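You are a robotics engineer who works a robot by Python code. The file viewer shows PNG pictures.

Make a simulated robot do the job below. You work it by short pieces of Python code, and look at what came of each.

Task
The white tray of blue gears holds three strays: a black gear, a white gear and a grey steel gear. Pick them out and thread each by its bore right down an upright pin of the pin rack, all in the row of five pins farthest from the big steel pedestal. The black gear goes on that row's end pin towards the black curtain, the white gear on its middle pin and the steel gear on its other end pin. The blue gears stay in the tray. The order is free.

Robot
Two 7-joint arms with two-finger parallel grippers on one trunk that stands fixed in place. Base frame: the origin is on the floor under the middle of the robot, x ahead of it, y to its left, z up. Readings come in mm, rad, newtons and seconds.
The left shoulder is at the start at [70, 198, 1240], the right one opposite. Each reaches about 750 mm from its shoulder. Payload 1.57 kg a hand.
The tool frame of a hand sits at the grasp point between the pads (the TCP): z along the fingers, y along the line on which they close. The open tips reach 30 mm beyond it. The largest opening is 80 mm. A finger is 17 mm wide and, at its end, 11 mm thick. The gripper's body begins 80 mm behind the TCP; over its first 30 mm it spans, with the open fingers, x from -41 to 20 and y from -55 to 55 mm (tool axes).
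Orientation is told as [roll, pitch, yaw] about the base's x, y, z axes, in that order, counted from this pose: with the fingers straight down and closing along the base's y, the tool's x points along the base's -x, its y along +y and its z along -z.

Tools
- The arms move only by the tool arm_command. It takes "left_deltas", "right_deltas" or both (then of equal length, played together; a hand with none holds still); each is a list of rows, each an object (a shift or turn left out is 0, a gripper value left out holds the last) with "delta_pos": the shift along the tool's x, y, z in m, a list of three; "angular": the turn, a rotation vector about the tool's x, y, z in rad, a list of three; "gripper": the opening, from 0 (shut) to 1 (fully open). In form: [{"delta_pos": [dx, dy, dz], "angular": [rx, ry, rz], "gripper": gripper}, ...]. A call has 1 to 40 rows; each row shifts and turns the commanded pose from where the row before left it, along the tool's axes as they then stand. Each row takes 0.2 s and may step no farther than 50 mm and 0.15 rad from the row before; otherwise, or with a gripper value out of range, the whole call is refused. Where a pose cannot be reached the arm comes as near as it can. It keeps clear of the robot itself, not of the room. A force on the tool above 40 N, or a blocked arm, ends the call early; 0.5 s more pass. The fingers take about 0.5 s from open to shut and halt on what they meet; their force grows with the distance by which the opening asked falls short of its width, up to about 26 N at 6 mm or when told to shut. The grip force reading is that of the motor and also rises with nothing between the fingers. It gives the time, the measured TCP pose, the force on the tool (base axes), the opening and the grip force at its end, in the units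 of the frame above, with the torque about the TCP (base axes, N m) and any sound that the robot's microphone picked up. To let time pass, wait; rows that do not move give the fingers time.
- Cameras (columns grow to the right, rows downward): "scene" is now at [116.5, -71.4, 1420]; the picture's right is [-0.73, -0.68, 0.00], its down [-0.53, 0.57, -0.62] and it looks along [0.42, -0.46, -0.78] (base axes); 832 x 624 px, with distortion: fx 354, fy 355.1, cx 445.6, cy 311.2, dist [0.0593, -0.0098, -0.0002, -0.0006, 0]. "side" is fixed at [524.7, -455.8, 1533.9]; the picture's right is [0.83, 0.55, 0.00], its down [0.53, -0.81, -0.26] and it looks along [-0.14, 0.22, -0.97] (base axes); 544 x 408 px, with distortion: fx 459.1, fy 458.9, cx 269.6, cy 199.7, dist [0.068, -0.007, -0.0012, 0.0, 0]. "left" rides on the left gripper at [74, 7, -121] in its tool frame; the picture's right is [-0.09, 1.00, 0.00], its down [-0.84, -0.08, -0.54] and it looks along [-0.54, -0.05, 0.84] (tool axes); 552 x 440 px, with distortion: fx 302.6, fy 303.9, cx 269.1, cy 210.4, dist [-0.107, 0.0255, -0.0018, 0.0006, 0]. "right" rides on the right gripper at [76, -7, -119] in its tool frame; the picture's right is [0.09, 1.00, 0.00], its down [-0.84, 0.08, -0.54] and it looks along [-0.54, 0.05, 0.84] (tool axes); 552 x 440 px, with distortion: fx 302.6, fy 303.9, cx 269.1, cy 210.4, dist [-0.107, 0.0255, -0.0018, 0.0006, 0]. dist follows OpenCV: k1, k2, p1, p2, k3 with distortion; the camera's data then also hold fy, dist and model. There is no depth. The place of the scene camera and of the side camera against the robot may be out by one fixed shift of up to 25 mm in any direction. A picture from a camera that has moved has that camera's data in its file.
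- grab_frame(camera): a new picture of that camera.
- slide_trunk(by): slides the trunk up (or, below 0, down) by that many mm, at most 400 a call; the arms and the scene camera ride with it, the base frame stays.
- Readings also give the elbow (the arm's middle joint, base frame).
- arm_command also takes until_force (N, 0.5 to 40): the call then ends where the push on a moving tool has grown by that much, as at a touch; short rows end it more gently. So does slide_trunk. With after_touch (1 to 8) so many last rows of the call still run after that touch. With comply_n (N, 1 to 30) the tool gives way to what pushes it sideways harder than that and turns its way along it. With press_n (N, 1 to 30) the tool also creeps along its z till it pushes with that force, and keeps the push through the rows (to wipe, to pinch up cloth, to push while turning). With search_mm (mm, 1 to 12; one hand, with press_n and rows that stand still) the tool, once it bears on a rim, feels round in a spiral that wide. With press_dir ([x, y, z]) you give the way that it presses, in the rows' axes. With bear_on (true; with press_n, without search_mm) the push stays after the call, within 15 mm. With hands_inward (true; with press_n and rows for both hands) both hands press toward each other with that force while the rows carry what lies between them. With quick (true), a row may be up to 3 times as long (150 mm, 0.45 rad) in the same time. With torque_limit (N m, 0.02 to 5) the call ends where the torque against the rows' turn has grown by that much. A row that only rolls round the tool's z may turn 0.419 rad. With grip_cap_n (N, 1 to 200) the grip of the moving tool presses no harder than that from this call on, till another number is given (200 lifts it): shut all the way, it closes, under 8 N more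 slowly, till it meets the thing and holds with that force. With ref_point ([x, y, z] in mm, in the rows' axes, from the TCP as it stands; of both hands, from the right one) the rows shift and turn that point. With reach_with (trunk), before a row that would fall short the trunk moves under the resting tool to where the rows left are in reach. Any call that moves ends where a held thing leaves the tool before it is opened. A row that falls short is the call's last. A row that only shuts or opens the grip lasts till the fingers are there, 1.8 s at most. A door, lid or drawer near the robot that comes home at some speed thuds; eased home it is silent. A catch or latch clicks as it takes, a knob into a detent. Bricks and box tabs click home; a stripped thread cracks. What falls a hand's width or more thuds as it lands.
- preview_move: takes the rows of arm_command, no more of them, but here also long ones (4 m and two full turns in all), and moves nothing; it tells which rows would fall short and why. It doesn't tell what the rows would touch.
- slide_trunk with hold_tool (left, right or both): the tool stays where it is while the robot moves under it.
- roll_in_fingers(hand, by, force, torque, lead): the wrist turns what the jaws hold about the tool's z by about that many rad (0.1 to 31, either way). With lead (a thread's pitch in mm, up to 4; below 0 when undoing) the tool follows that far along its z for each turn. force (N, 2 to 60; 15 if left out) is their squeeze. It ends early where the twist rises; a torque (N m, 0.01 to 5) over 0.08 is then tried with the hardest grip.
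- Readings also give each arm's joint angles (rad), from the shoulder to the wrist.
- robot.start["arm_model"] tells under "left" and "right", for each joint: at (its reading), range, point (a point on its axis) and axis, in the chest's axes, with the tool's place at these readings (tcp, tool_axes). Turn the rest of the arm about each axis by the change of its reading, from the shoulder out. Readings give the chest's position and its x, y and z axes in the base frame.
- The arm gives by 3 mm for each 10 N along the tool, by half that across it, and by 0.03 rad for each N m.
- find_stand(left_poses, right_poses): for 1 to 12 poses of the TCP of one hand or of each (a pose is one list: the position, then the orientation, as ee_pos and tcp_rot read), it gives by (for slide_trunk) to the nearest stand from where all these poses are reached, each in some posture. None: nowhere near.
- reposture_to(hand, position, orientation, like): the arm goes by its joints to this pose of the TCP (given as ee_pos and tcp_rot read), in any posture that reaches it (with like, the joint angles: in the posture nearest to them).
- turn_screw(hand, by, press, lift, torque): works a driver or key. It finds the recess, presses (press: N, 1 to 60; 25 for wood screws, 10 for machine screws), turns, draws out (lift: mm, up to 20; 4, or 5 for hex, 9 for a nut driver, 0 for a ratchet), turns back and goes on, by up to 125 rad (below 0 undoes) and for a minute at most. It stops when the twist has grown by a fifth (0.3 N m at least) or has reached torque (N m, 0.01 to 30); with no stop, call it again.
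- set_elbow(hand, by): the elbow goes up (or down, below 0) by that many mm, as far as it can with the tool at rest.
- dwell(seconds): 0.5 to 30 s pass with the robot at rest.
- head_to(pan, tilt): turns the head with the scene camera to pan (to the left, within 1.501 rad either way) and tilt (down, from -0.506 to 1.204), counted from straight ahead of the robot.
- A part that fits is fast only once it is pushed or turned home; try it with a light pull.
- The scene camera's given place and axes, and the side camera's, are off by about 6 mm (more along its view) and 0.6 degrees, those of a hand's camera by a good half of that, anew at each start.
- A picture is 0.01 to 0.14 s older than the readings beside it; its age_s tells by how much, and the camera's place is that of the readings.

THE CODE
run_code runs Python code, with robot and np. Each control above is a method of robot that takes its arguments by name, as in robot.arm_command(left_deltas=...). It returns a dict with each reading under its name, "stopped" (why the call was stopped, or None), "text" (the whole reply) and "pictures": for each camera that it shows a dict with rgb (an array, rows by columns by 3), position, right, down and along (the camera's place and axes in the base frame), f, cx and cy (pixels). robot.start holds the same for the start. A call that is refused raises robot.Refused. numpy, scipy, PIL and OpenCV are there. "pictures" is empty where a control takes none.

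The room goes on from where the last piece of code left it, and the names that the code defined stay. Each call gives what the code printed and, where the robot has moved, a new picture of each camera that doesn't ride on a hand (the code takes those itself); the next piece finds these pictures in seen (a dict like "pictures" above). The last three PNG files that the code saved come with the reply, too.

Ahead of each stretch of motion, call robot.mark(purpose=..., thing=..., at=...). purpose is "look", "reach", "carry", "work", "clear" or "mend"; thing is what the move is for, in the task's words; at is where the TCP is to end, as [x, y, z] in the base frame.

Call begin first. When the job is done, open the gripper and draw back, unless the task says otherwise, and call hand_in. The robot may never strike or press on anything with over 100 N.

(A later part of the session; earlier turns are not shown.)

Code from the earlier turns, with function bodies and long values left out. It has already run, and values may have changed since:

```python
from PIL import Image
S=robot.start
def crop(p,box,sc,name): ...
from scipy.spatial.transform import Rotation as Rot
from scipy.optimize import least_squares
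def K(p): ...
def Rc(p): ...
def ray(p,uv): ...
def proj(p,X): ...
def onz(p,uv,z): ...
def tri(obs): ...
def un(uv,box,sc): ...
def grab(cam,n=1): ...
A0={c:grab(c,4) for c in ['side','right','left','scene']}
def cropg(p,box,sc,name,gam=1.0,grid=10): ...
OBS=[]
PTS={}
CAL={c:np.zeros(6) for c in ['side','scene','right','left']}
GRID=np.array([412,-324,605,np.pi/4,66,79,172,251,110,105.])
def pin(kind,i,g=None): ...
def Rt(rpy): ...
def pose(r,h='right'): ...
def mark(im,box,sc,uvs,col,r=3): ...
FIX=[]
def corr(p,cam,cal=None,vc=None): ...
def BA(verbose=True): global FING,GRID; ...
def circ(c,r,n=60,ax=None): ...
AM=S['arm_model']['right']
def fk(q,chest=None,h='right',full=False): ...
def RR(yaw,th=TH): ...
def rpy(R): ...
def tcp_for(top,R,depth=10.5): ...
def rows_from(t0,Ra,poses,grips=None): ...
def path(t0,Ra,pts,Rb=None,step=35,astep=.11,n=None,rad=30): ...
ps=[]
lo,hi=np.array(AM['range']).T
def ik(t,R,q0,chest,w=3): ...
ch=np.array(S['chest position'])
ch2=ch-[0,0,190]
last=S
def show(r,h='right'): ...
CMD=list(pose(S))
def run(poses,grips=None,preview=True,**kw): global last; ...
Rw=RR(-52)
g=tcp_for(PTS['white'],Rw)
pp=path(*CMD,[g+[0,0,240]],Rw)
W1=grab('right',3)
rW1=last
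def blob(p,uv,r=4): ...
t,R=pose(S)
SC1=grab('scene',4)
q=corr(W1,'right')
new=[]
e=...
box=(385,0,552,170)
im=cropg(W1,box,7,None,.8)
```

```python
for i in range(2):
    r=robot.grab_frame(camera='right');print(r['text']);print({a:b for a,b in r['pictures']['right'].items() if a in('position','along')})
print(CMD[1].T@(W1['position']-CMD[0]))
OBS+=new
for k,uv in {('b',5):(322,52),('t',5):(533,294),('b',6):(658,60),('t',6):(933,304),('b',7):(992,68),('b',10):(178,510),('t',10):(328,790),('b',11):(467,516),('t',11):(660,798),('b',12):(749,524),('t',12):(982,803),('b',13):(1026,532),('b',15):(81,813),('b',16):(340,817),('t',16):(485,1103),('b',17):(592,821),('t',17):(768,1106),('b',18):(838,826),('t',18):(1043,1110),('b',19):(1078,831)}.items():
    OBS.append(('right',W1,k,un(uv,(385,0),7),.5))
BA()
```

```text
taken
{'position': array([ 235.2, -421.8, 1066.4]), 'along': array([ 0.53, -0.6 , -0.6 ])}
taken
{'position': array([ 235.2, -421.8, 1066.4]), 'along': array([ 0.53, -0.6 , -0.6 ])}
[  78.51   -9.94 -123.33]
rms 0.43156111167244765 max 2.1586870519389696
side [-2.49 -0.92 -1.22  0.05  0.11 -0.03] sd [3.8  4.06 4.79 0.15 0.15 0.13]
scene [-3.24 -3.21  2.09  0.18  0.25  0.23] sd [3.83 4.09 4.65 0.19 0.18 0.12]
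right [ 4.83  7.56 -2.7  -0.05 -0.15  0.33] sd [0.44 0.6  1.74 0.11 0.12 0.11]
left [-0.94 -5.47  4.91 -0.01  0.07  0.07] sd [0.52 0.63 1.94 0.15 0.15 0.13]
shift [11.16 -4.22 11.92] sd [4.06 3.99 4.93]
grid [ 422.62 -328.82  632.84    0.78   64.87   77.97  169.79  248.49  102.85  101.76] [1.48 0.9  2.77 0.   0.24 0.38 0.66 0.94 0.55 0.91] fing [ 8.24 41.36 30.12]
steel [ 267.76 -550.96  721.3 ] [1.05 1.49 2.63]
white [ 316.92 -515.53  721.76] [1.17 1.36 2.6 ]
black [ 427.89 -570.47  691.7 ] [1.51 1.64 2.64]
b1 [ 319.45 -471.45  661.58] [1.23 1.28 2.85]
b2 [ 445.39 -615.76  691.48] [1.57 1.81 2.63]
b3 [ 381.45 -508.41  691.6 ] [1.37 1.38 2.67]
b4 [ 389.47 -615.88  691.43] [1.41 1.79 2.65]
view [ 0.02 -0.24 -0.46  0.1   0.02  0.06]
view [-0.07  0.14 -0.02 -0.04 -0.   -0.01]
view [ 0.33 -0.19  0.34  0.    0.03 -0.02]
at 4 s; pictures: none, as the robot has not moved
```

```python
def fkr(r):
    t,R=fk(r['right_joint angles'],np.zeros(3)); A=np.array(r['chest axes']).T
    return A@t+np.array(r['chest position']),A@R
CO=np.array([76.,-7,-119]); RCT=(pose(S)[1].T@Rc(A0['right'])+pose(rW1)[1].T@Rc(W1))/2
u_,_,v_=np.linalg.svd(RCT);RCT=u_@v_
def campose(p):
    u_,_,v_=np.linalg.svd(Rc(p));R=u_@v_@RCT.T;return p['position']-R@CO,R
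LOG=[(S,A0['right'],pose(S)),(rW1,W1,tuple(CMD))]
last=robot.slide_trunk(by=-190);show(last);CMD[0]=CMD[0]-[0,0,190]
W2=grab('right',3);rW2=last;LOG.append((last,W2,tuple(CMD)))
def cmp(L):
    for r,p,c in L: print('cmd',c[0],'read',pose(r)[0]-c[0],'fk',fkr(r)[0]-c[0],'cam',campose(p)[0]-c[0],'| deg',*[np.degrees(Rot.from_matrix(x[1]@c[1].T).as_rotvec()) for x in (pose(r),fkr(r),campose(p))])
cmp(LOG)
crop(W2,(0,0,552,440),2,'a.png')
```

```text
stop None t 6.7 pos [311.9, -505.6, 790.2] rot [-0.003, -0.349, -0.905] F [-0.5, -0.9, 0.2] T [0.0, 0.03, 0.0] gap 46.1 gf 0.0 q [0.398, 2.142, -1.023, 1.871, -1.478, 0.695, -2.239] elbow [38.0, -419.2, 1162.8] chest [1.9, -1.6, 1049.4]
cmd [ 200.8 -263.3  921.1] read [0. 0. 0.] fk [-1.48  1.33  0.58] cam [-1.24 -0.48  0.68] | deg [0. 0. 0.] [-0.1  -0.09  0.01] [-0.05  0.02  0.09]
cmd [ 314.43 -507.06  977.37] read [-2.63  0.96  0.63] fk [-3.38  2.43  3.12] cam [-4.73  1.15  3.23] | deg [-0.1   0.13  0.09] [-0.15 -0.09  0.02] [-0.07  0.05  0.02]
cmd [ 314.43 -507.06  787.37] read [-2.53  1.46  2.83] fk [-4.73  3.09  3.16] cam [-5.1   1.89  2.64] | deg [-0.1   0.13  0.09] [-0.09  0.09  0.03] [-0.14  0.13 -0.02]
at 7 s; pictures: scene, side, a.png
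```

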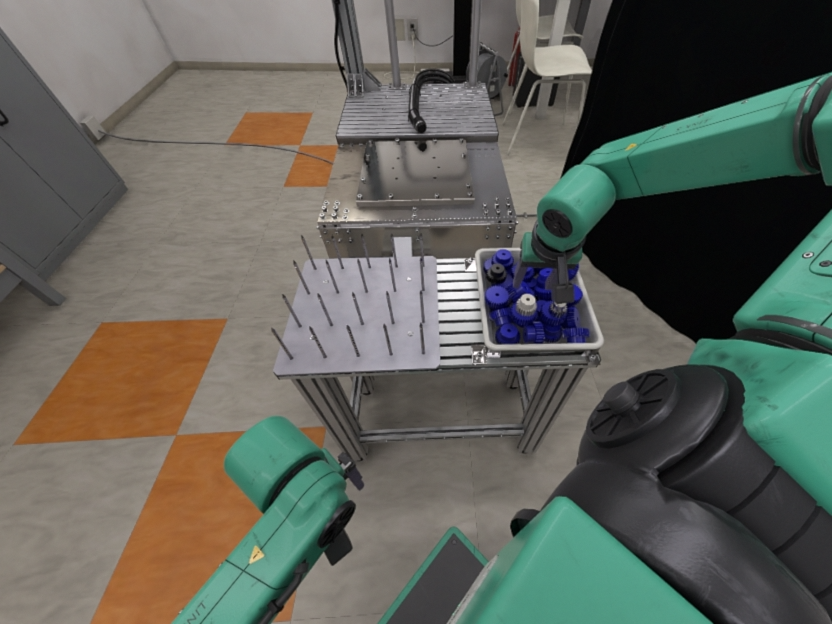

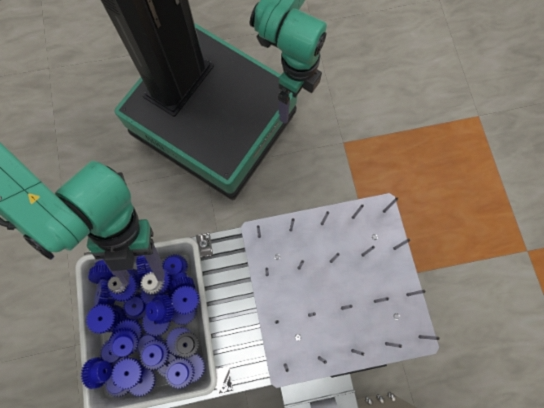

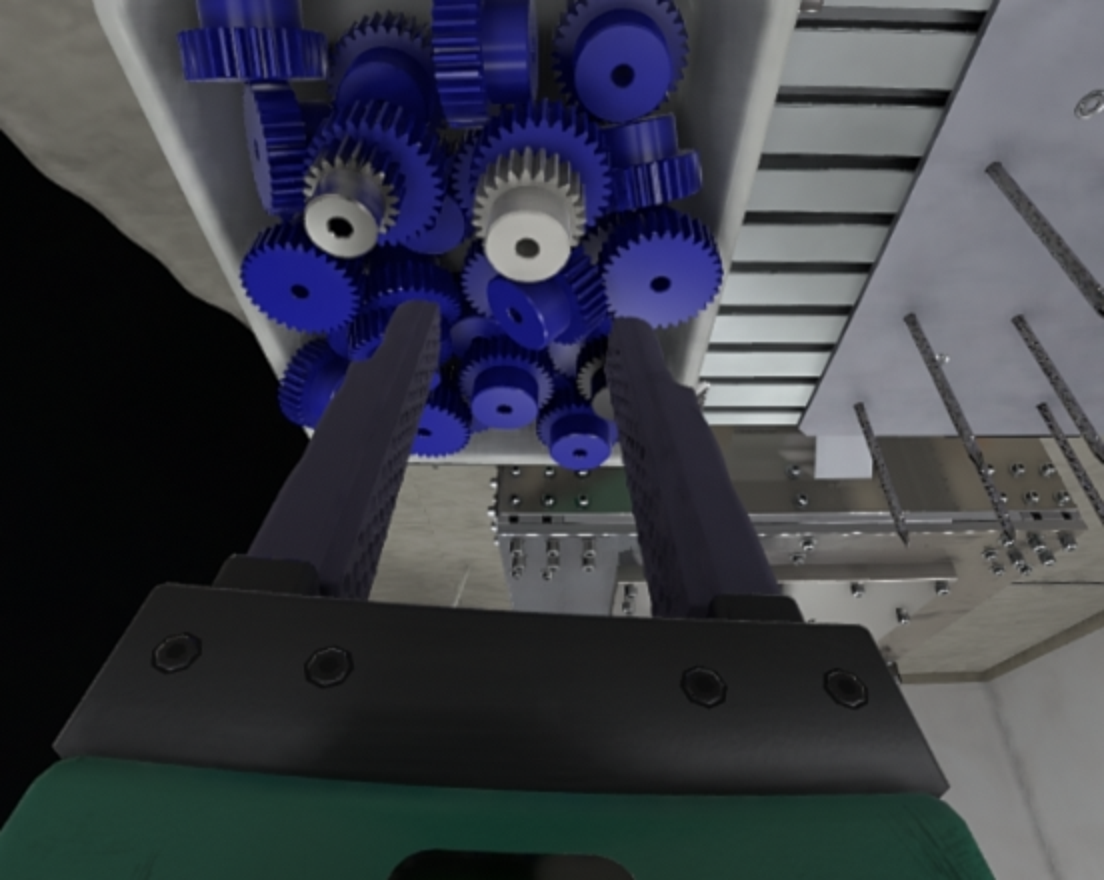

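```python
FIX=[f for f in FIX if f[0]=='left']
for s,uv in {(1,-1):(187.3,148.5),(-1,-1):(189.7,174.5),(1,1):(336.7,161),(-1,1):(331.5,186.5)}.items(): FIX.append(('right',A0['right'],campose(A0['right']),s,uv,.7))
t,R=campose(W1)
for s,uv in {(1,-1):(218.7,150.6),(-1,-1):(219.5,177),(1,1):(306.4,158.2),(-1,1):(301.7,184)}.items(): FIX.append(('right',W1,(t-R[:,1]*s[1]*16.9,R),s,uv,.7))
q=corr(W2,'right')
for k,uv,r in [('steel',(340,227),8),('white',(527,248),8),('b1',(622,75),8),('b2',(579,453),5),('b3',(660,284),7),('b4',(504,409),5)]:
    b=blob(W2,un(uv,(0,0),2),r); print(k,b,proj(q,PTS[k])[0]); OBS.append(('right',W2,k,b,.5 if k=='steel' else .3))
SC2=grab('scene',4)
box=(415,65,552,290);im=cropg(W2,box,5,None,.8)
mark(im,box,5,proj(q,[pin(k,i) for k in 'bt' for i in (5,10,11,15,16)]),(255,0,0));Image.fromarray(im).save('a.png')
BA()
GE={'steel':(12,16),'white':(14.2,19.5),'black':(15,22)}
box=(130,50,320,160);sc=6;im=cropg(W2,box,sc,None,.8);q=corr(W2,'right')
for k,(rh,rg) in GE.items():
    for dz,r in((0,rh),(-15,rh),(-15,rg),(-30,rg),(0,3.5)): mark(im,box,sc,proj(q,circ(PTS[k]+[0,0,dz],r,48)),(255,0,0),1)
Image.fromarray(im).save('b.png')
box=(262,225,442,375);im=cropg(SC2,box,7,None,.8)
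mark(im,box,7,proj(corr(SC2,'scene'),[pin(k,i) for k in 'bt' for i in range(20)]),(255,0,0));Image.fromarray(im).save('c.png')
```

```text
steel [169.83 113.21] [170.04 115.23]
white [263.24 123.61] [263.24 125.88]
b1 [310.84  37.39] [311.42  39.08]
b2 [289.53 225.94] [290.01 227.26]
b3 [329.8  141.56] [330.   143.33]
b4 [251.76 204.26] [252.09 205.54]
rms 0.4342788574608541 max 1.9007300467669108
side [-2.53 -0.38 -1.48  0.03  0.1   0.04] sd [3.8  4.03 4.76 0.15 0.15 0.12]
scene [-3.41 -2.82  1.81  0.15  0.3   0.29] sd [3.82 4.07 4.63 0.19 0.18 0.11]
right [ 4.41  6.65 -0.64 -0.02 -0.19  0.36] sd [0.34 0.51 1.32 0.11 0.11 0.1 ]
left [-0.86 -5.69  7.62  0.02  0.04  0.15] sd [0.5  0.61 1.44 0.14 0.14 0.13]
shift [11.9  -4.66 10.75] sd [4.01 3.97 4.89]
grid [ 423.46 -329.69  629.17    0.78   65.03   78.13  170.21  249.11  103.24  102.13] [1.12 0.73 2.02 0.   0.19 0.34 0.54 0.75 0.47 0.88] fing [ 8.   40.64 30.22]
steel [ 267.8  -552.25  717.97] [0.78 1.13 1.8 ]
white [ 317.21 -516.74  718.22] [0.88 1.03 1.77]
black [ 428.37 -572.05  688.18] [1.14 1.24 1.86]
b1 [ 319.71 -472.74  657.88] [0.91 0.91 2.01]
b2 [ 445.81 -617.56  687.93] [1.18 1.34 1.79]
b3 [ 381.91 -509.69  688.08] [1.04 1.02 1.81]
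b4 [ 389.74 -617.52  688.04] [1.05 1.32 1.79]
view [ 0.09 -0.32 -0.48  0.11  0.03  0.11]
view [-0.05  0.05 -0.05 -0.02 -0.    0.01]
view [ 0.39 -0.32  0.34  0.03  0.   -0.01]
view [ 0.01  0.29  0.11 -0.05  0.03  0.  ]
at 7 s; pictures: a.png, b.png, c.png
```

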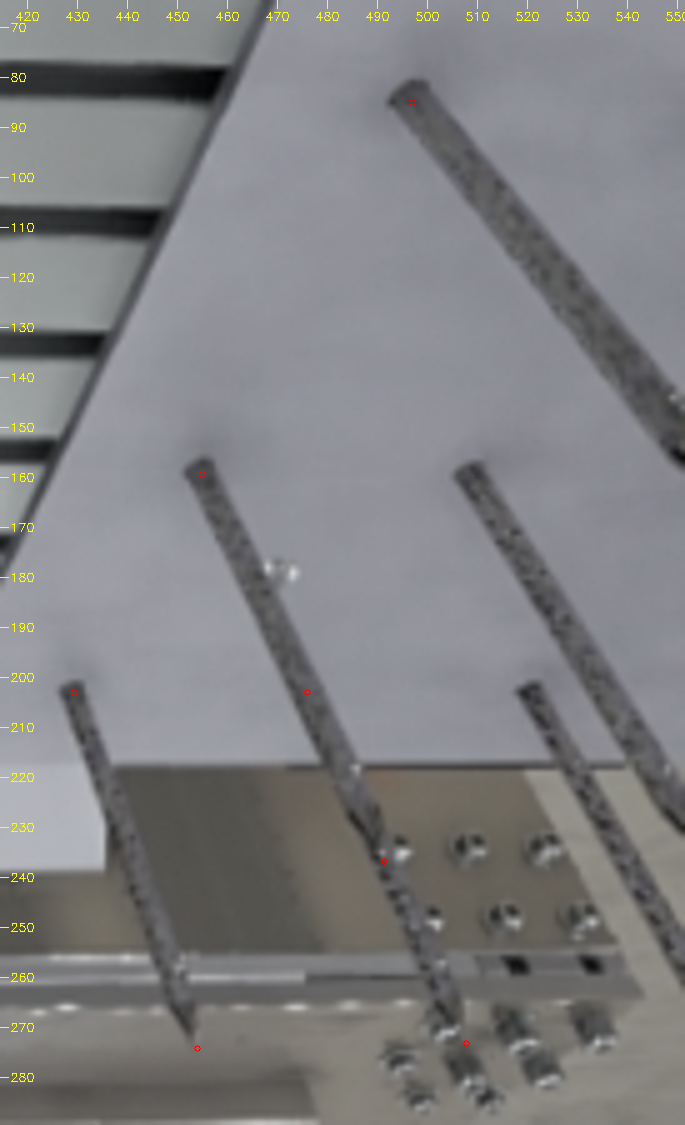

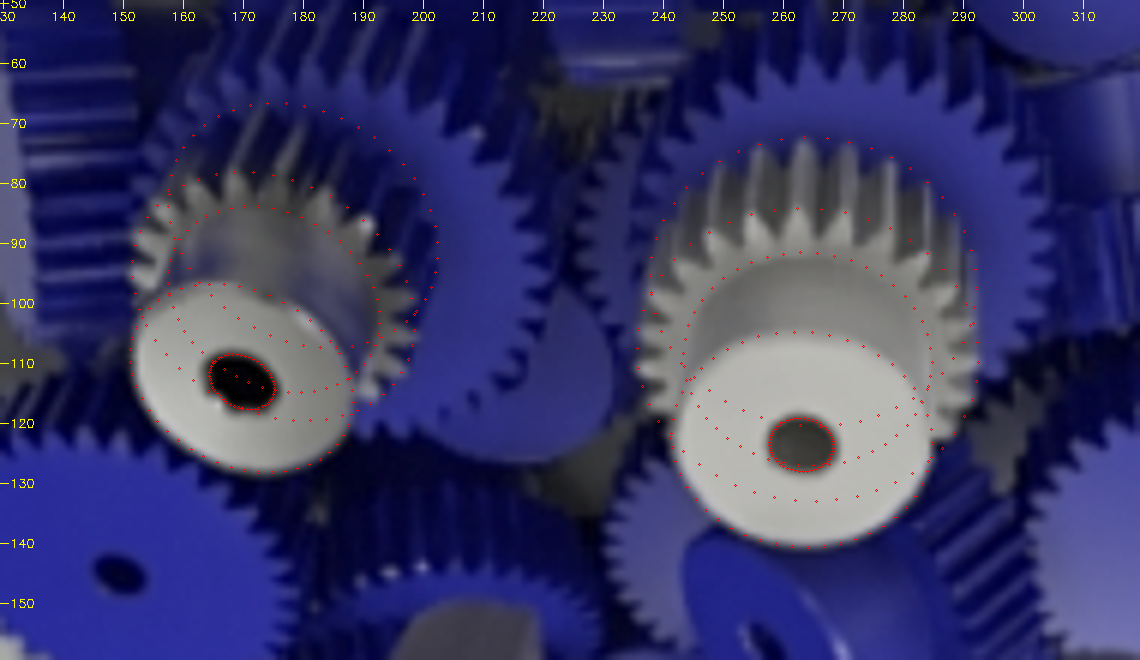

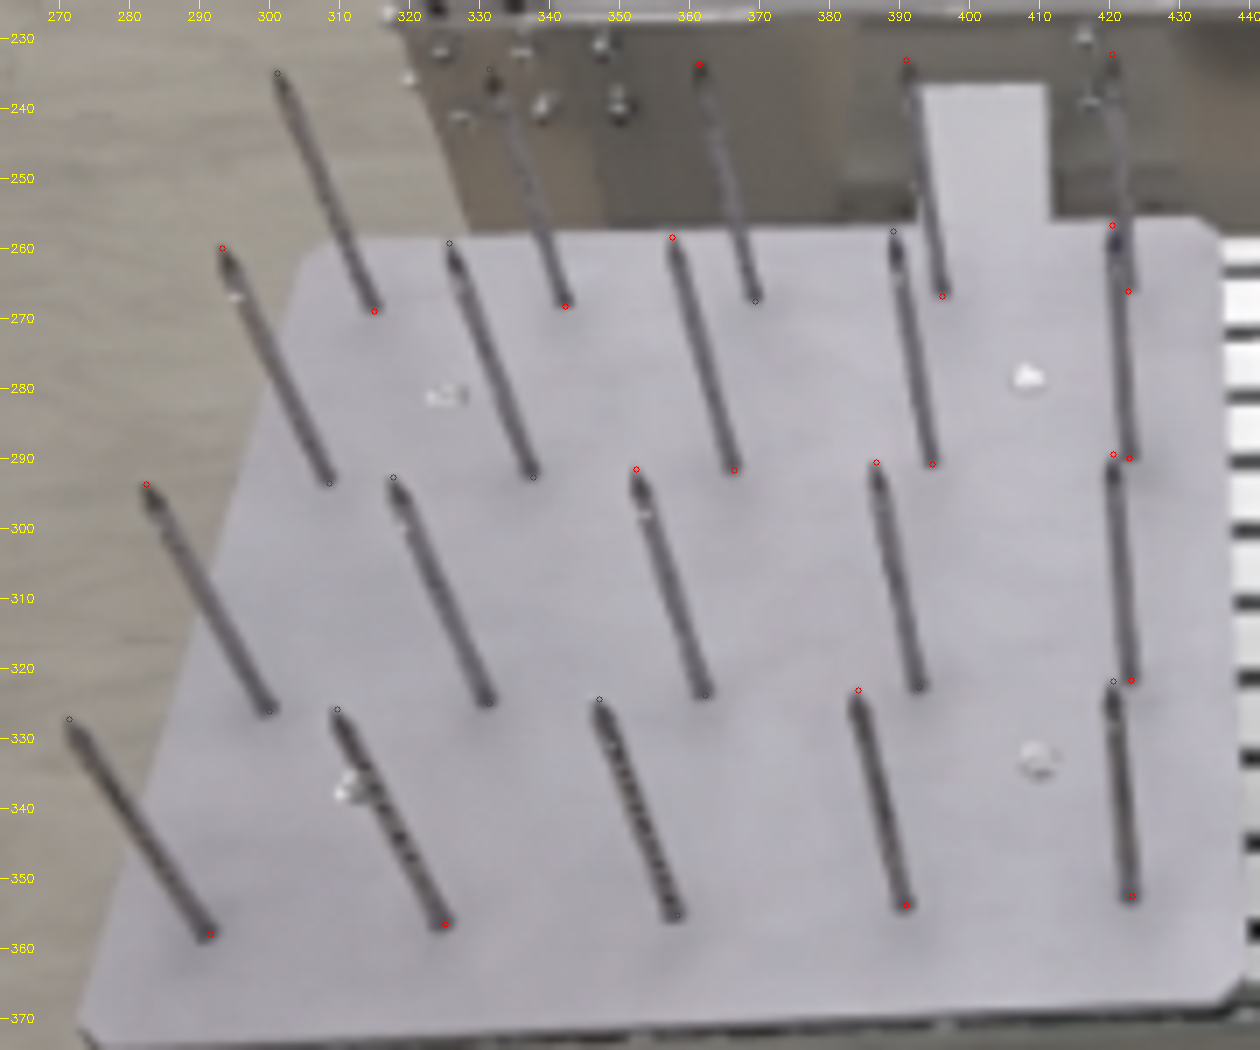

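```python
for k,uv in {('b',5):(410,96),('b',10):(200,469),('b',11):(469,472),('b',15):(72,689),('b',17):(528,690),('t',15):(194,1043)}.items():
    OBS.append(('right',W2,k,un(uv,(415,65),5),.6))
BA(False)
def toolpose(p):
    t,R=campose(p);a=corr(p,'right',vc=np.zeros(6));b=corr(p,'right')
    D=Rc(b)@Rc(a).T;return b['position']+D@(t-a['position']),D@R
def sync(p): CMD[0]=toolpose(p)[0]
sync(W2);g=tcp_for(PTS['white'],Rw);print(PTS['white'],CMD[0],g)
robot.mark(purpose='reach',thing='white gear',at=g.tolist())
run(path(*CMD,[g+[0,0,20],g],Rw,step=16))
W3=grab('right',3);LOG.append((last,W3,tuple(CMD)));cmp(LOG[-1:])
def overlay(p,cam,top,k,box,sc,name,gam=.8,ax=None,extra=None):
    im=cropg(p,box,sc,None,gam);q=corr(p,cam);rh,rg=GE[k];a=np.array([0,0,1.]) if ax is None else ax
    for dz,r in((0,rh),(-15,rh),(-15,rg),(-30,rg),(0,3.7)): mark(im,box,sc,proj(q,circ(top+a*dz,r,48 if r>5 else 16,ax)),(255,0,0),1)
    if extra is not None: mark(im,box,sc,proj(q,extra),(0,255,0),2)
    if name: Image.fromarray(im).save(name)
    return im
overlay(W3,'right',PTS['white'],'white',(180,90,350,220),7,'a.png')
e=proj(corr(W3,'right'),PTS['white'])[0];print(e,blob(W3,e,10))
```

```text
[ 317.17 -516.69  718.23] [ 309.66 -505.33  790.24] [ 312.03 -510.11  735.93]
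stop None t 8.2 pos [314.6, -512.0, 734.2] rot [-0.003, -0.349, -0.905] F [-0.5, -0.4, 0.2] T [0.01, -0.02, 0.03] gap 46.1 gf 0.1 q [0.311, 1.984, -1.028, 1.77, -1.613, 0.623, -2.152] elbow [59.6, -436.8, 1130.5] chest [2.1, -1.7, 1049.4]
  err [ 2.57 -1.89 -1.73] [-0.1   0.13  0.09]
cmd [ 312.03 -510.11  735.93] read [ 2.57 -1.89 -1.73] fk [1.56 0.05 0.04] cam [ 1.56 -1.47 -0.75] | deg [-0.1   0.13  0.09] [-0.1  -0.05  0.12] [-0.07  0.01 -0.03]
[260.66 177.82] [261.91 178.45]
at 8 s; pictures: scene, side, a.png
```

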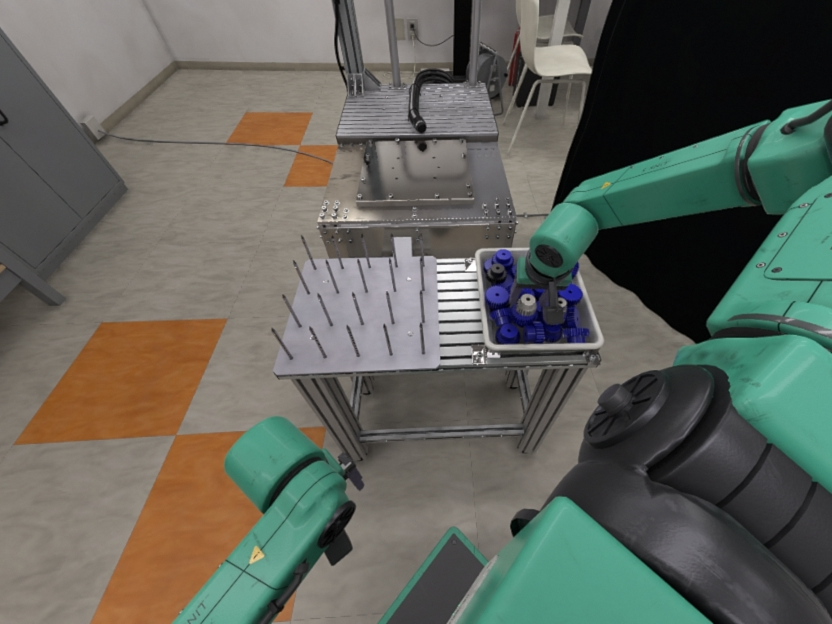

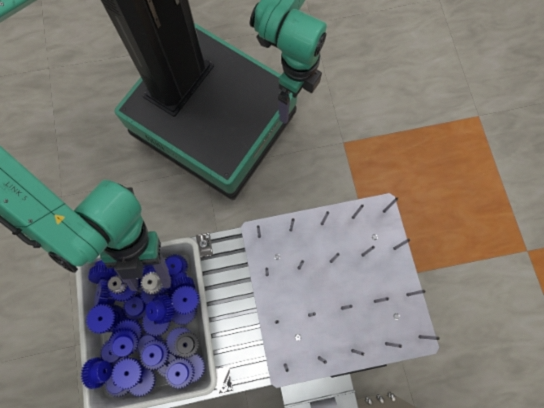

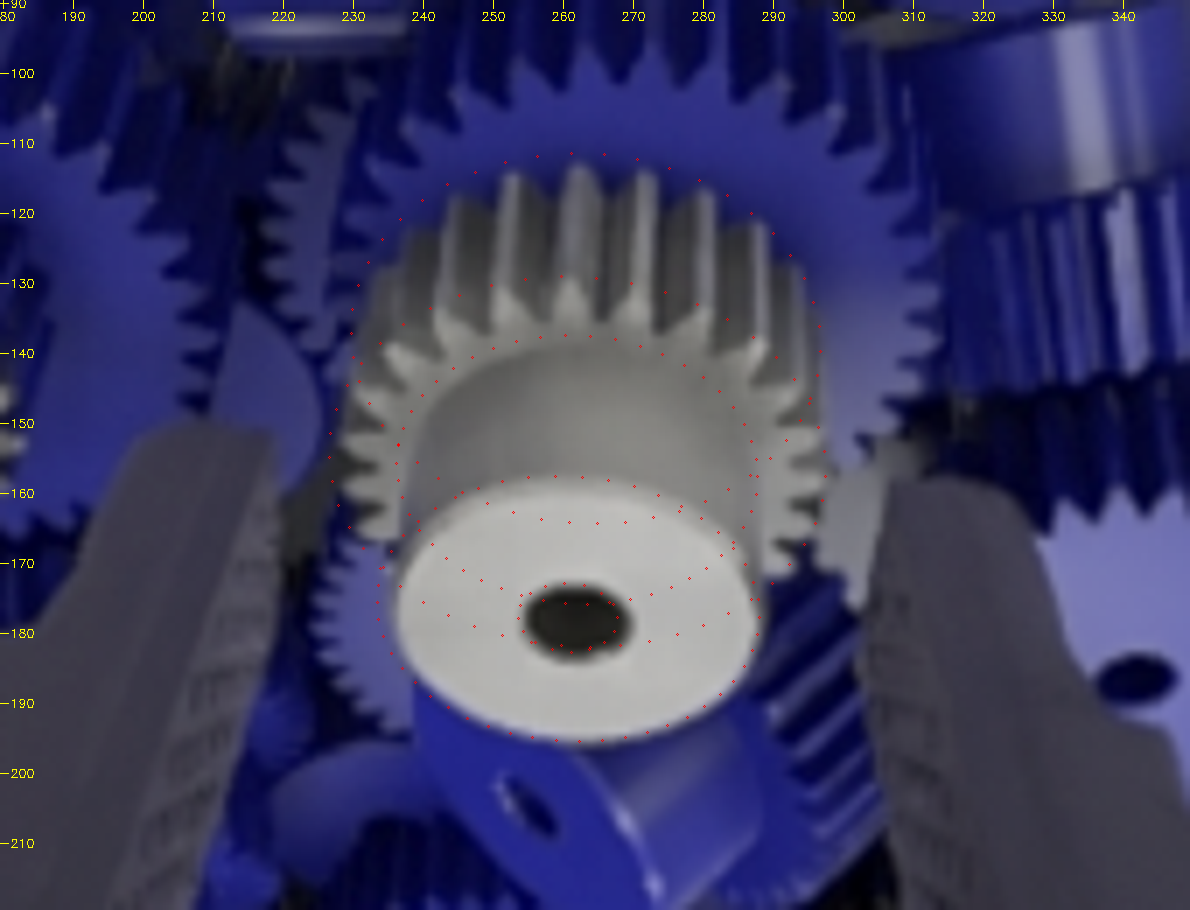

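```python
q=corr(W3,'right')
for k,r in [('steel',10),('white',11),('b1',9),('b4',6),('b3',8)]:
    e=proj(q,PTS[k])[0];b=blob(W3,e,r); print(k,b,e); OBS.append(('right',W3,k,b,.6 if k in('steel','b3') else .3))
BA(False);print(PTS['white'],GRID,CAL['right'])
t,R=toolpose(W3);GT=R.T@(PTS['white']-t);print('gear in tool',GT,'lowest corner below top',PTS['white'][2]-(t+R@[8,0,30])[2])
sync(W3)
run([tuple(CMD)],[0],preview=False)
W4=grab('right',3)
t,R=toolpose(W4)
overlay(W4,'right',t+R@GT,'white',(180,90,350,220),7,'a.png')
```

```text
steel [143.7  166.14] [143.38 165.57]
white [261.91 178.45] [260.66 177.82]
b1 [320.97  65.67] [319.9   64.88]
b4 [249.79 247.19] [248.88 247.1 ]
b3 [340.53 187.95] [340.7  186.34]
[ 317.31 -516.43  718.56] [ 423.34 -329.48  629.92    0.78   64.99   78.08  170.1   249.01  103.07  101.94] [ 4.34  6.65 -0.89 -0.04 -0.16  0.34]
gear in tool [-0.2   0.27 17.66] lowest corner below top 14.400941109099563
stop None t 9.2 pos [314.4, -511.7, 734.6] rot [-0.003, -0.35, -0.906] F [-0.1, -0.3, 0.9] T [-0.06, 0.03, -0.02] gap 26.6 gf 25.5 q [0.312, 1.986, -1.028, 1.77, -1.609, 0.627, -2.155] elbow [58.2, -437.0, 1128.1] chest [2.0, -1.5, 1049.4]
  err [ 1.12 -0.04 -0.49] [-0.14  0.09  0.03]
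at 9 s; pictures: scene, side, a.png
```

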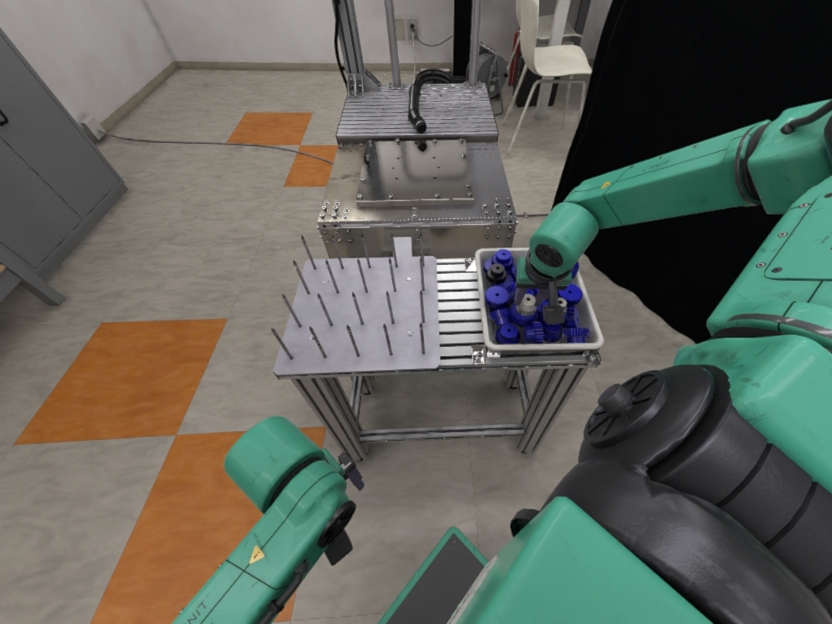

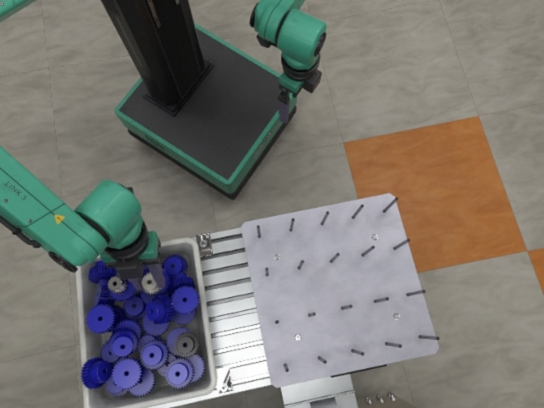

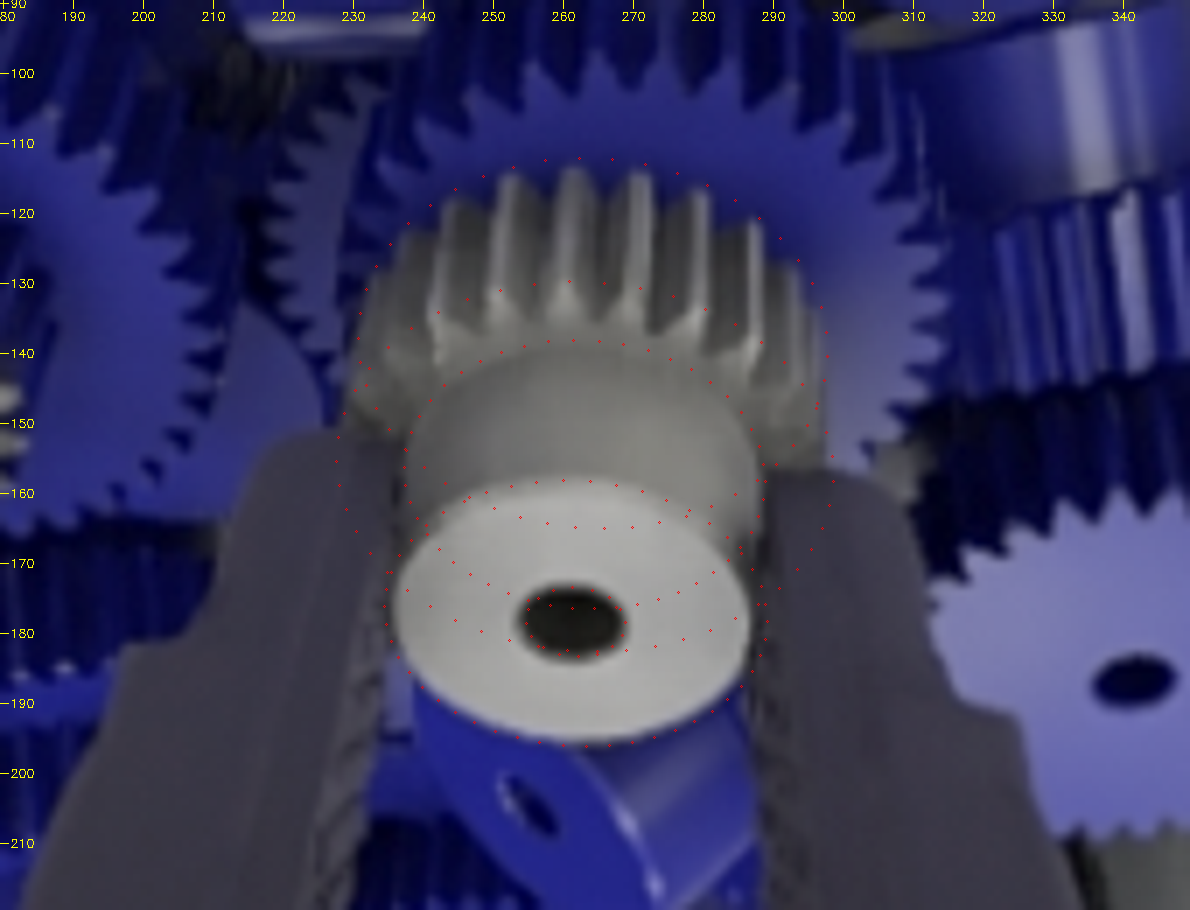

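```python
GT=np.array([-0.2,-0.05,17.9])
Rp=RR(-35);tgt=pin('t',2)+[0,0,56]-Rp@GT
robot.mark(purpose='carry',thing='white gear',at=(pin('b',2)+[0,0,30]-Rp@GT).tolist())
pp=path(*CMD,[np.r_[CMD[0][:2],822],np.r_[tgt[:2],822],tgt],Rp,step=40,rad=45)
run(pp)
W5=grab('right',3);LOG.append((last,W5,tuple(CMD)));cmp(LOG[-1:])
SD5=grab('side',4);SC5=grab('scene',4)
t,R=toolpose(W5);allp=[pin(k,i) for k in 'bt' for i in range(20)]
overlay(W5,'right',t+R@GT,'white',(0,0,552,320),2.5,'a.png',extra=allp)
overlay(W5,'right',t+R@GT,'white',(200,20,340,210),6,'b.png',extra=allp)
overlay(SD5,'side',t+R@GT,'white',(280,170,380,250),10,'c.png',extra=allp);
```

```text
stop None t 13.2 pos [510.2, -233.5, 806.5] rot [0.0, -0.351, -0.61] F [0.1, -0.2, 0.2] T [0.0, -0.01, -0.03] gap 26.6 gf 26.7 q [-0.965, 2.466, 0.609, 1.578, -1.44, 0.963, -1.785] elbow [251.0, -341.3, 1147.1] chest [1.9, -1.2, 1049.2]
  err [-0.07  0.56  0.75] [-0.06 -0.09  0.05]
cmd [ 510.27 -234.06  805.75] read [-0.07  0.56  0.75] fk [-1.66  2.29  2.05] cam [0.52 1.78 2.46] | deg [-0.06 -0.09  0.05] [-0.06 -0.21  0.02] [-0.03 -0.18 -0.04]
at 13 s; pictures: scene, side, a.png, b.png, c.png
```

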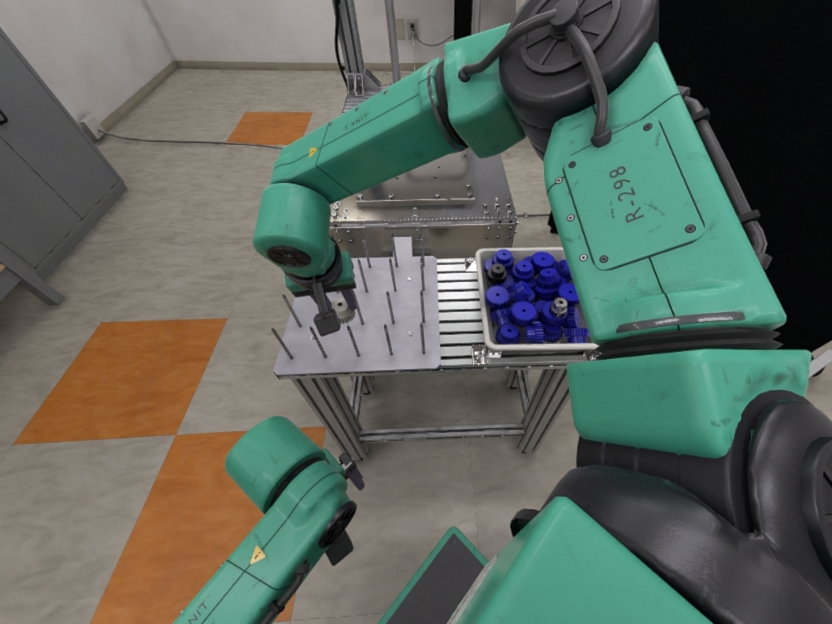

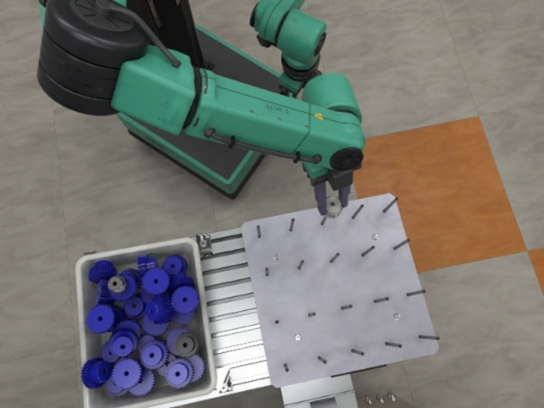

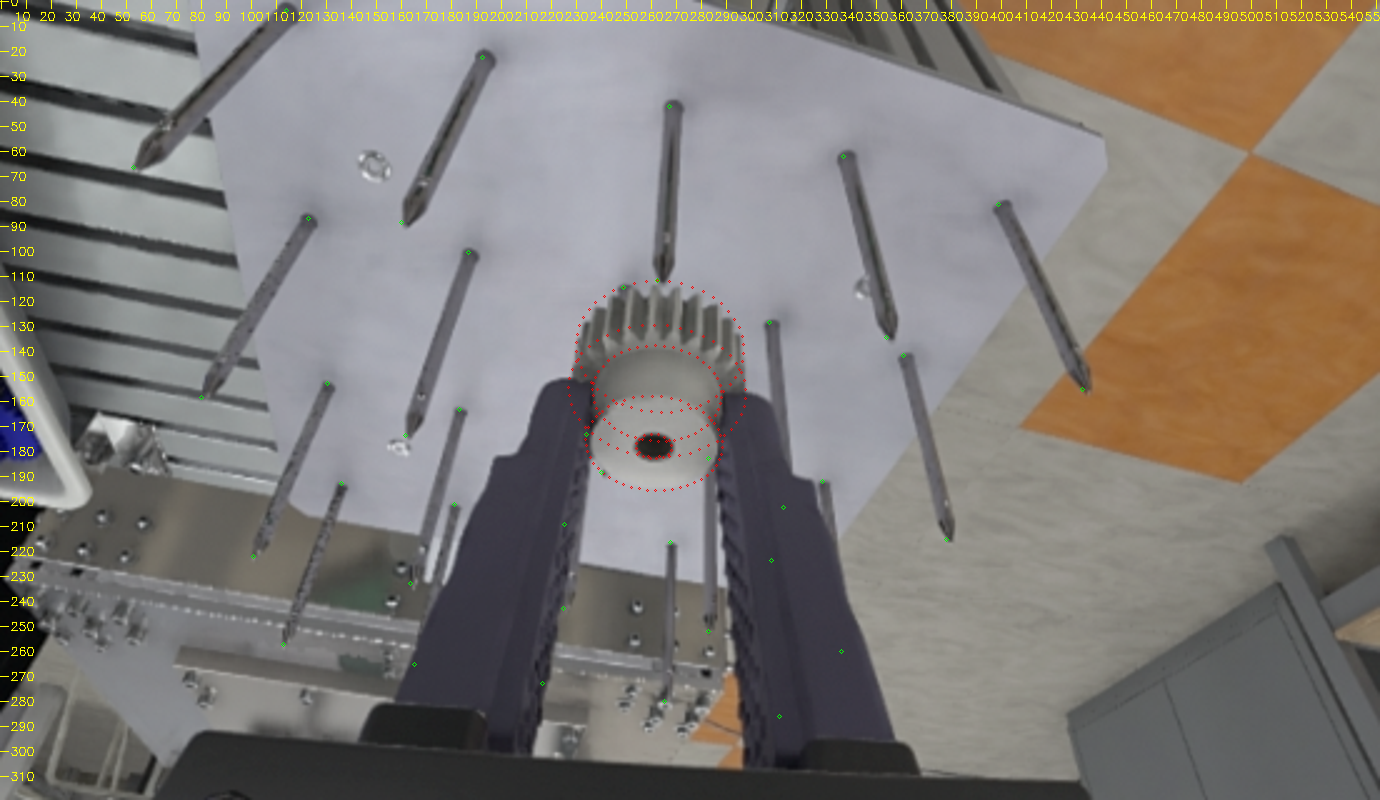

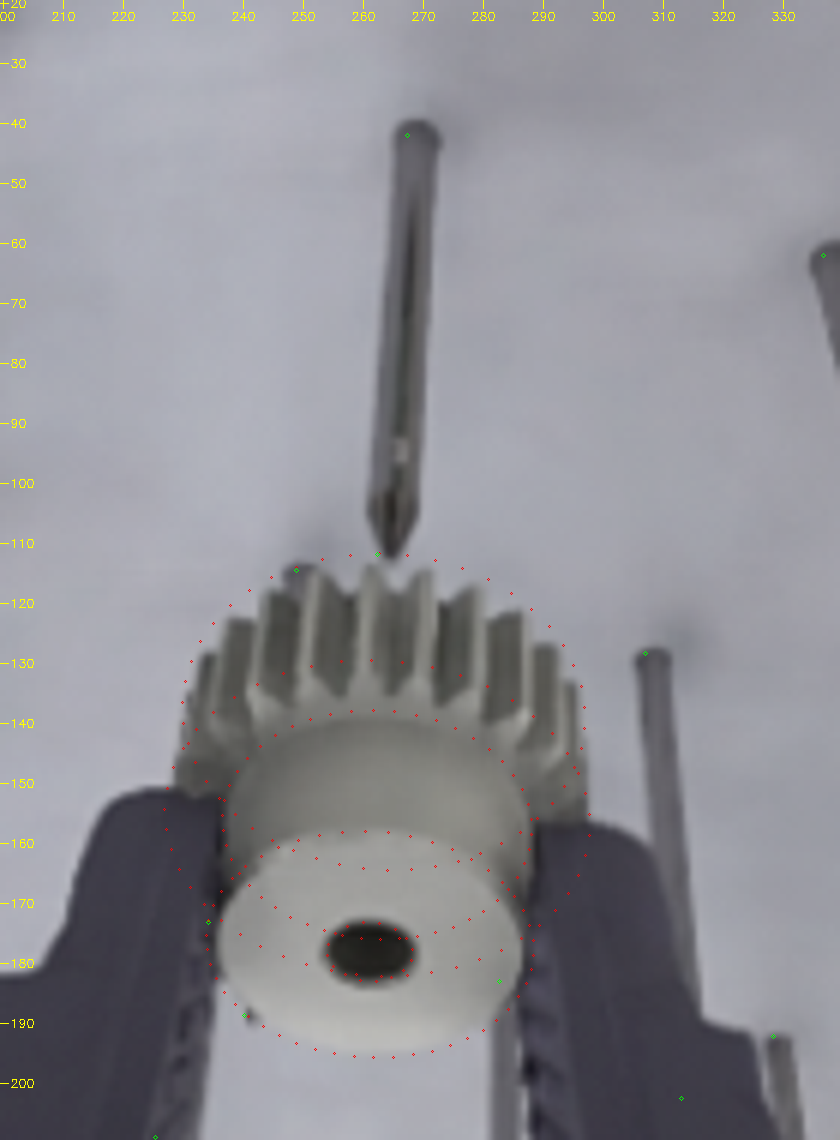

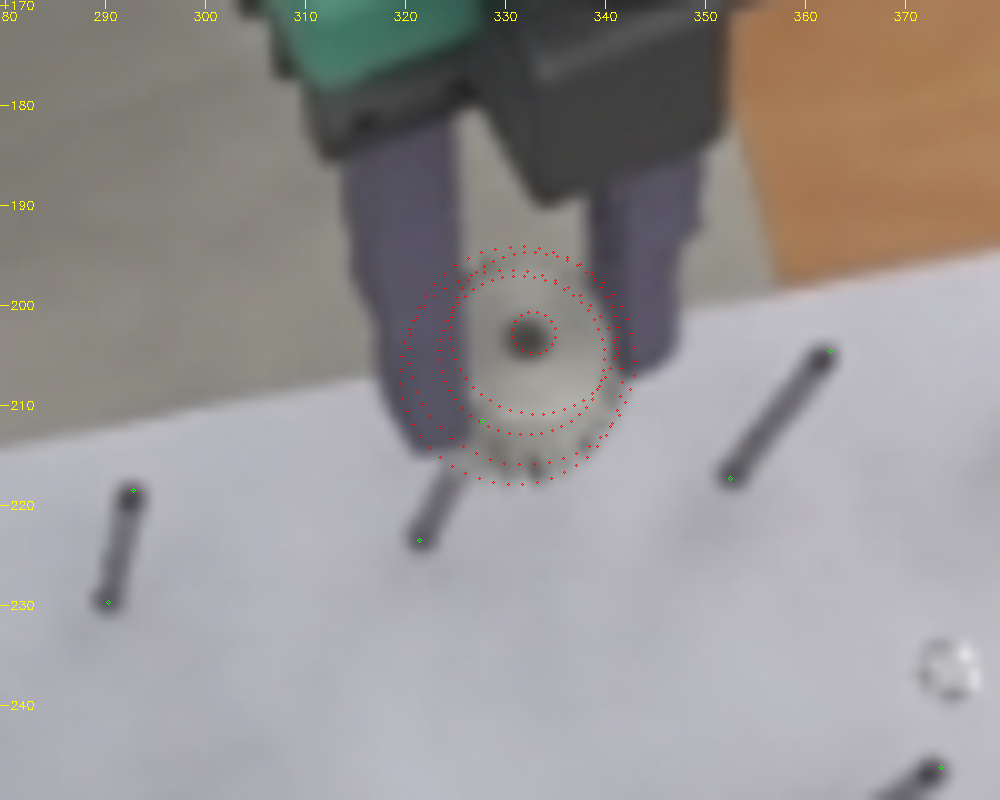

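```python
for k,uv in {('t',0):(135,170),('b',1):(485,59),('t',1):(406,226),('b',3):(847,159),('t',3):(893,341),('b',4):(1002,207),('t',4):(1088,393),('b',5):(310,220),('t',5):(203,400),('b',6):(470,254),('t',6):(408,439),('b',8):(772,325),('b',9):(906,358),('t',9):(951,543),('b',10):(329,385),('b',11):(461,410),('b',15):(342,485),('b',18):(671,543)}.items():
    OBS.append(('right',W5,k,un(uv,(0,0),2.5),.7))
OBS.append(('right',W5,('b',2),(268.8,42.6),.4));OBS.append(('right',W5,('t',2),(264.4,113.3),.5))
t,R=toolpose(W5);PTS['h1']=t+R@GT
for cam,p,r in(('right',W5,11),('side',SD5,3)):
    e=proj(corr(p,cam),PTS['h1'])[0];b=blob(p,e,r);print(e,b);OBS.append((cam,p,'h1',b,.3))
BA()
t,R=toolpose(W5);print('by tri',PTS['h1']-pin('t',2),'by GT',t+R@GT-pin('t',2),R.T@(PTS['h1']-t))
t,R=toolpose(W3);print(R.T@(PTS['white']-t))
```

```text
[261.14 178.22] [261.24 178.21]
[332.89 202.81] [332.1 203.5]
rms 0.45112824665595075 max 1.8481061963783543
side [-2.26 -0.18 -2.09  0.05  0.13  0.02] sd [3.75 4.01 4.73 0.15 0.13 0.09]
scene [-3.18 -2.51  1.37  0.18  0.25  0.32] sd [3.79 4.06 4.61 0.19 0.17 0.1 ]
right [ 4.17  6.47 -0.99 -0.1  -0.11  0.37] sd [0.27 0.47 1.18 0.08 0.08 0.08]
left [-0.82 -5.74  6.82 -0.03  0.05  0.09] sd [0.5  0.6  1.26 0.14 0.14 0.12]
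shift [11.77 -4.49 11.47] sd [3.92 3.95 4.83]
grid [ 423.69 -329.15  630.27    0.78   65.11   78.22  170.28  249.3   103.2   101.95] [0.78 0.63 1.39 0.   0.13 0.26 0.4  0.53 0.34 0.8 ] fing [ 8.02 40.73 30.21]
steel [ 268.03 -551.84  718.45] [0.64 0.9  1.34]
white [ 317.55 -516.33  718.56] [0.71 0.82 1.29]
black [ 428.8  -571.61  688.72] [0.88 0.96 1.41]
b1 [ 320.   -472.32  658.44] [0.75 0.75 1.54]
b2 [ 446.31 -617.11  688.42] [0.9  1.03 1.33]
b3 [ 382.17 -509.31  688.76] [0.81 0.82 1.35]
b4 [ 390.33 -617.11  688.29] [0.81 1.01 1.31]
h1 [ 516.08 -236.7   790.39] [1.03 0.67 1.26]
view [ 0.12 -0.28 -0.62  0.08  0.02  0.1 ]
view [ 0.1   0.12 -0.11 -0.04  0.03  0.  ]
view [ 0.42 -0.22  0.18  0.04  0.01  0.04]
view [ 0.28  0.44  0.2  -0.05  0.07  0.  ]
view [-0.01 -0.07 -0.02  0.   -0.01 -0.02]
view [-0.41 -0.37  0.24  0.04 -0.05 -0.03]
by tri [ 0.15  0.53 56.92] by GT [-0.33  0.84 57.51] [-0.53 -0.03 18.65]
[-0.18  0.25 17.7 ]
at 13 s; pictures: none, as the robot has not moved
```

```python
sync(W5);t,R=toolpose(W5);GT=np.array([-0.35,0,18.2])
seat=pin('b',2)+[0,0,30]-R@GT
robot.mark(purpose='carry',thing='white gear',at=seat.tolist())
def thread(seat,over=1.5):
    z0=CMD[0][2];zs=list(np.linspace(z0,seat[2]+6,int(np.ceil((z0-seat[2]-6)/5))+1)[1:])+list(seat[2]+np.array([3.5,1.8,.5,-.6,-over]))
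    pp=[(np.r_[CMD[0][:2]+(seat[:2]-CMD[0][:2])*min(1,(i+1)/3),z],CMD[1]) for i,z in enumerate(zs)]
    Rk=CMD[1];r=run(pp,until_force=7,comply_n=3);return r
thread(seat)
W6=grab('right',3);t,R=toolpose(W6);print(t-seat)
overlay(W6,'right',t+R@GT,'white',(180,80,350,330),5,'a.png',extra=[pin(k,i) for k in 'bt' for i in range(20)]);crop(W6,(0,0,552,440),2,'b.png')
```

```text
right hand would fall short: row 17, 18, 19, 20, 21, 22, 24, 26, 29 (row 17: joint 1, 2 at its end (1 is at the shoulder); short by 5.0 mm and 0.0 rad; another posture of the arm reaches the last pose; with reach_with the robot looks for a place from which the rows are in reach)
Traceback (most recent call last):
  File "code20", line 9, in <module>
    thread(seat)
    ~~~~~~^^^^^^
  File "code20", line 8, in thread
    Rk=CMD[1];r=run(pp,until_force=7,comply_n=3);return r
                ~~~^^^^^^^^^^^^^^^^^^^^^^^^^^^^^
  File "code11", line 11, in run
    if 'every row is in reach' not in tx: print(tx); raise RuntimeError('preview')
                                                     ^^^^^^^^^^^^^^^^^^^^^^^^^^^^^
RuntimeError: preview
at 13 s; pictures: scene, side
```

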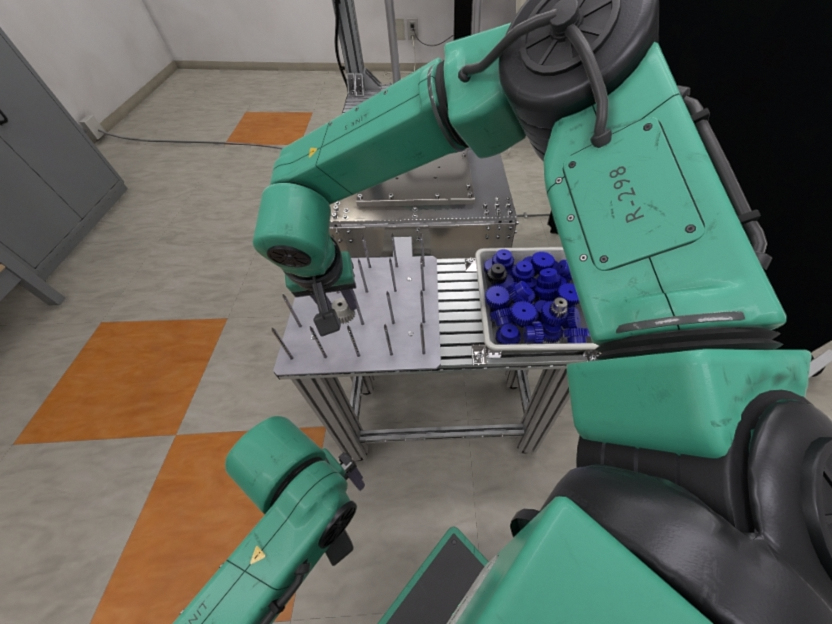

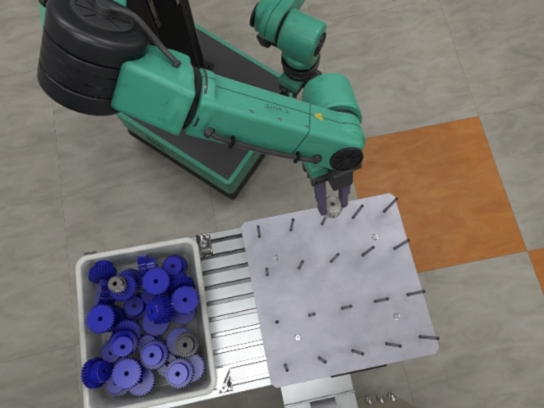

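```python
robot.mark(purpose='carry',thing='white gear',at=seat.tolist())
last=robot.slide_trunk(by=-131.5,until_force=7);show(last);print(last['text'])
W6=grab('right',3);t,R=toolpose(W6);print(t-seat)
overlay(W6,'right',t+R@GT,'white',(180,80,350,330),5,'a.png',extra=[pin(k,i) for k in 'bt' for i in range(20)]);crop(W6,(0,0,552,440),2,'b.png')
```

```text
stop None t 21.9 pos [510.6, -232.0, 678.0] rot [-0.001, -0.352, -0.61] F [0.2, -0.5, 4.1] T [-0.04, 0.06, -0.05] gap 26.6 gf 25.7 q [-0.979, 2.463, 0.628, 1.573, -1.452, 0.976, -1.784] elbow [254.1, -341.2, 1018.9] chest [2.1, -0.9, 920.9]
time: 21.9
left_ee_pos: [327.4, -44.7, 534.8]
left_tcp_rot: [0.001, 0.001, 0.0]
left_force: [0.7, 0.1, -0.2]
left_wrist_torque: [-0.01, 0.01, -0.03]
left_finger_gap: 79.8
left_grip_force: 0.1
left_joint angles: [0.644, 0.244, -1.396, 1.869, 0.684, -1.719, 1.473]
left_elbow: [221.6, 231.0, 722.9]
right_ee_pos: [510.6, -232.0, 678.0]
right_tcp_rot: [-0.001, -0.352, -0.61]
right_force: [0.2, -0.5, 4.1]
right_wrist_torque: [-0.04, 0.06, -0.05]
right_finger_gap: 26.6
right_grip_force: 25.7
right_joint angles: [-0.979, 2.463, 0.628, 1.573, -1.452, 0.976, -1.784]
right_elbow: [254.1, -341.2, 1018.9]
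trunk travel left (down, up): [-492.0, 448.0]
chest position: [2.1, -0.9, 920.9]
chest axes: [[1.0, 0.0, -0.0018], [0.0001, 1.0, 0.0007], [0.0018, -0.0007, 1.0]]
head pan, tilt: [-0.826, 0.897]
[0.21 1.69 0.6 ]
at 22 s; pictures: scene, side, a.png, b.png
```

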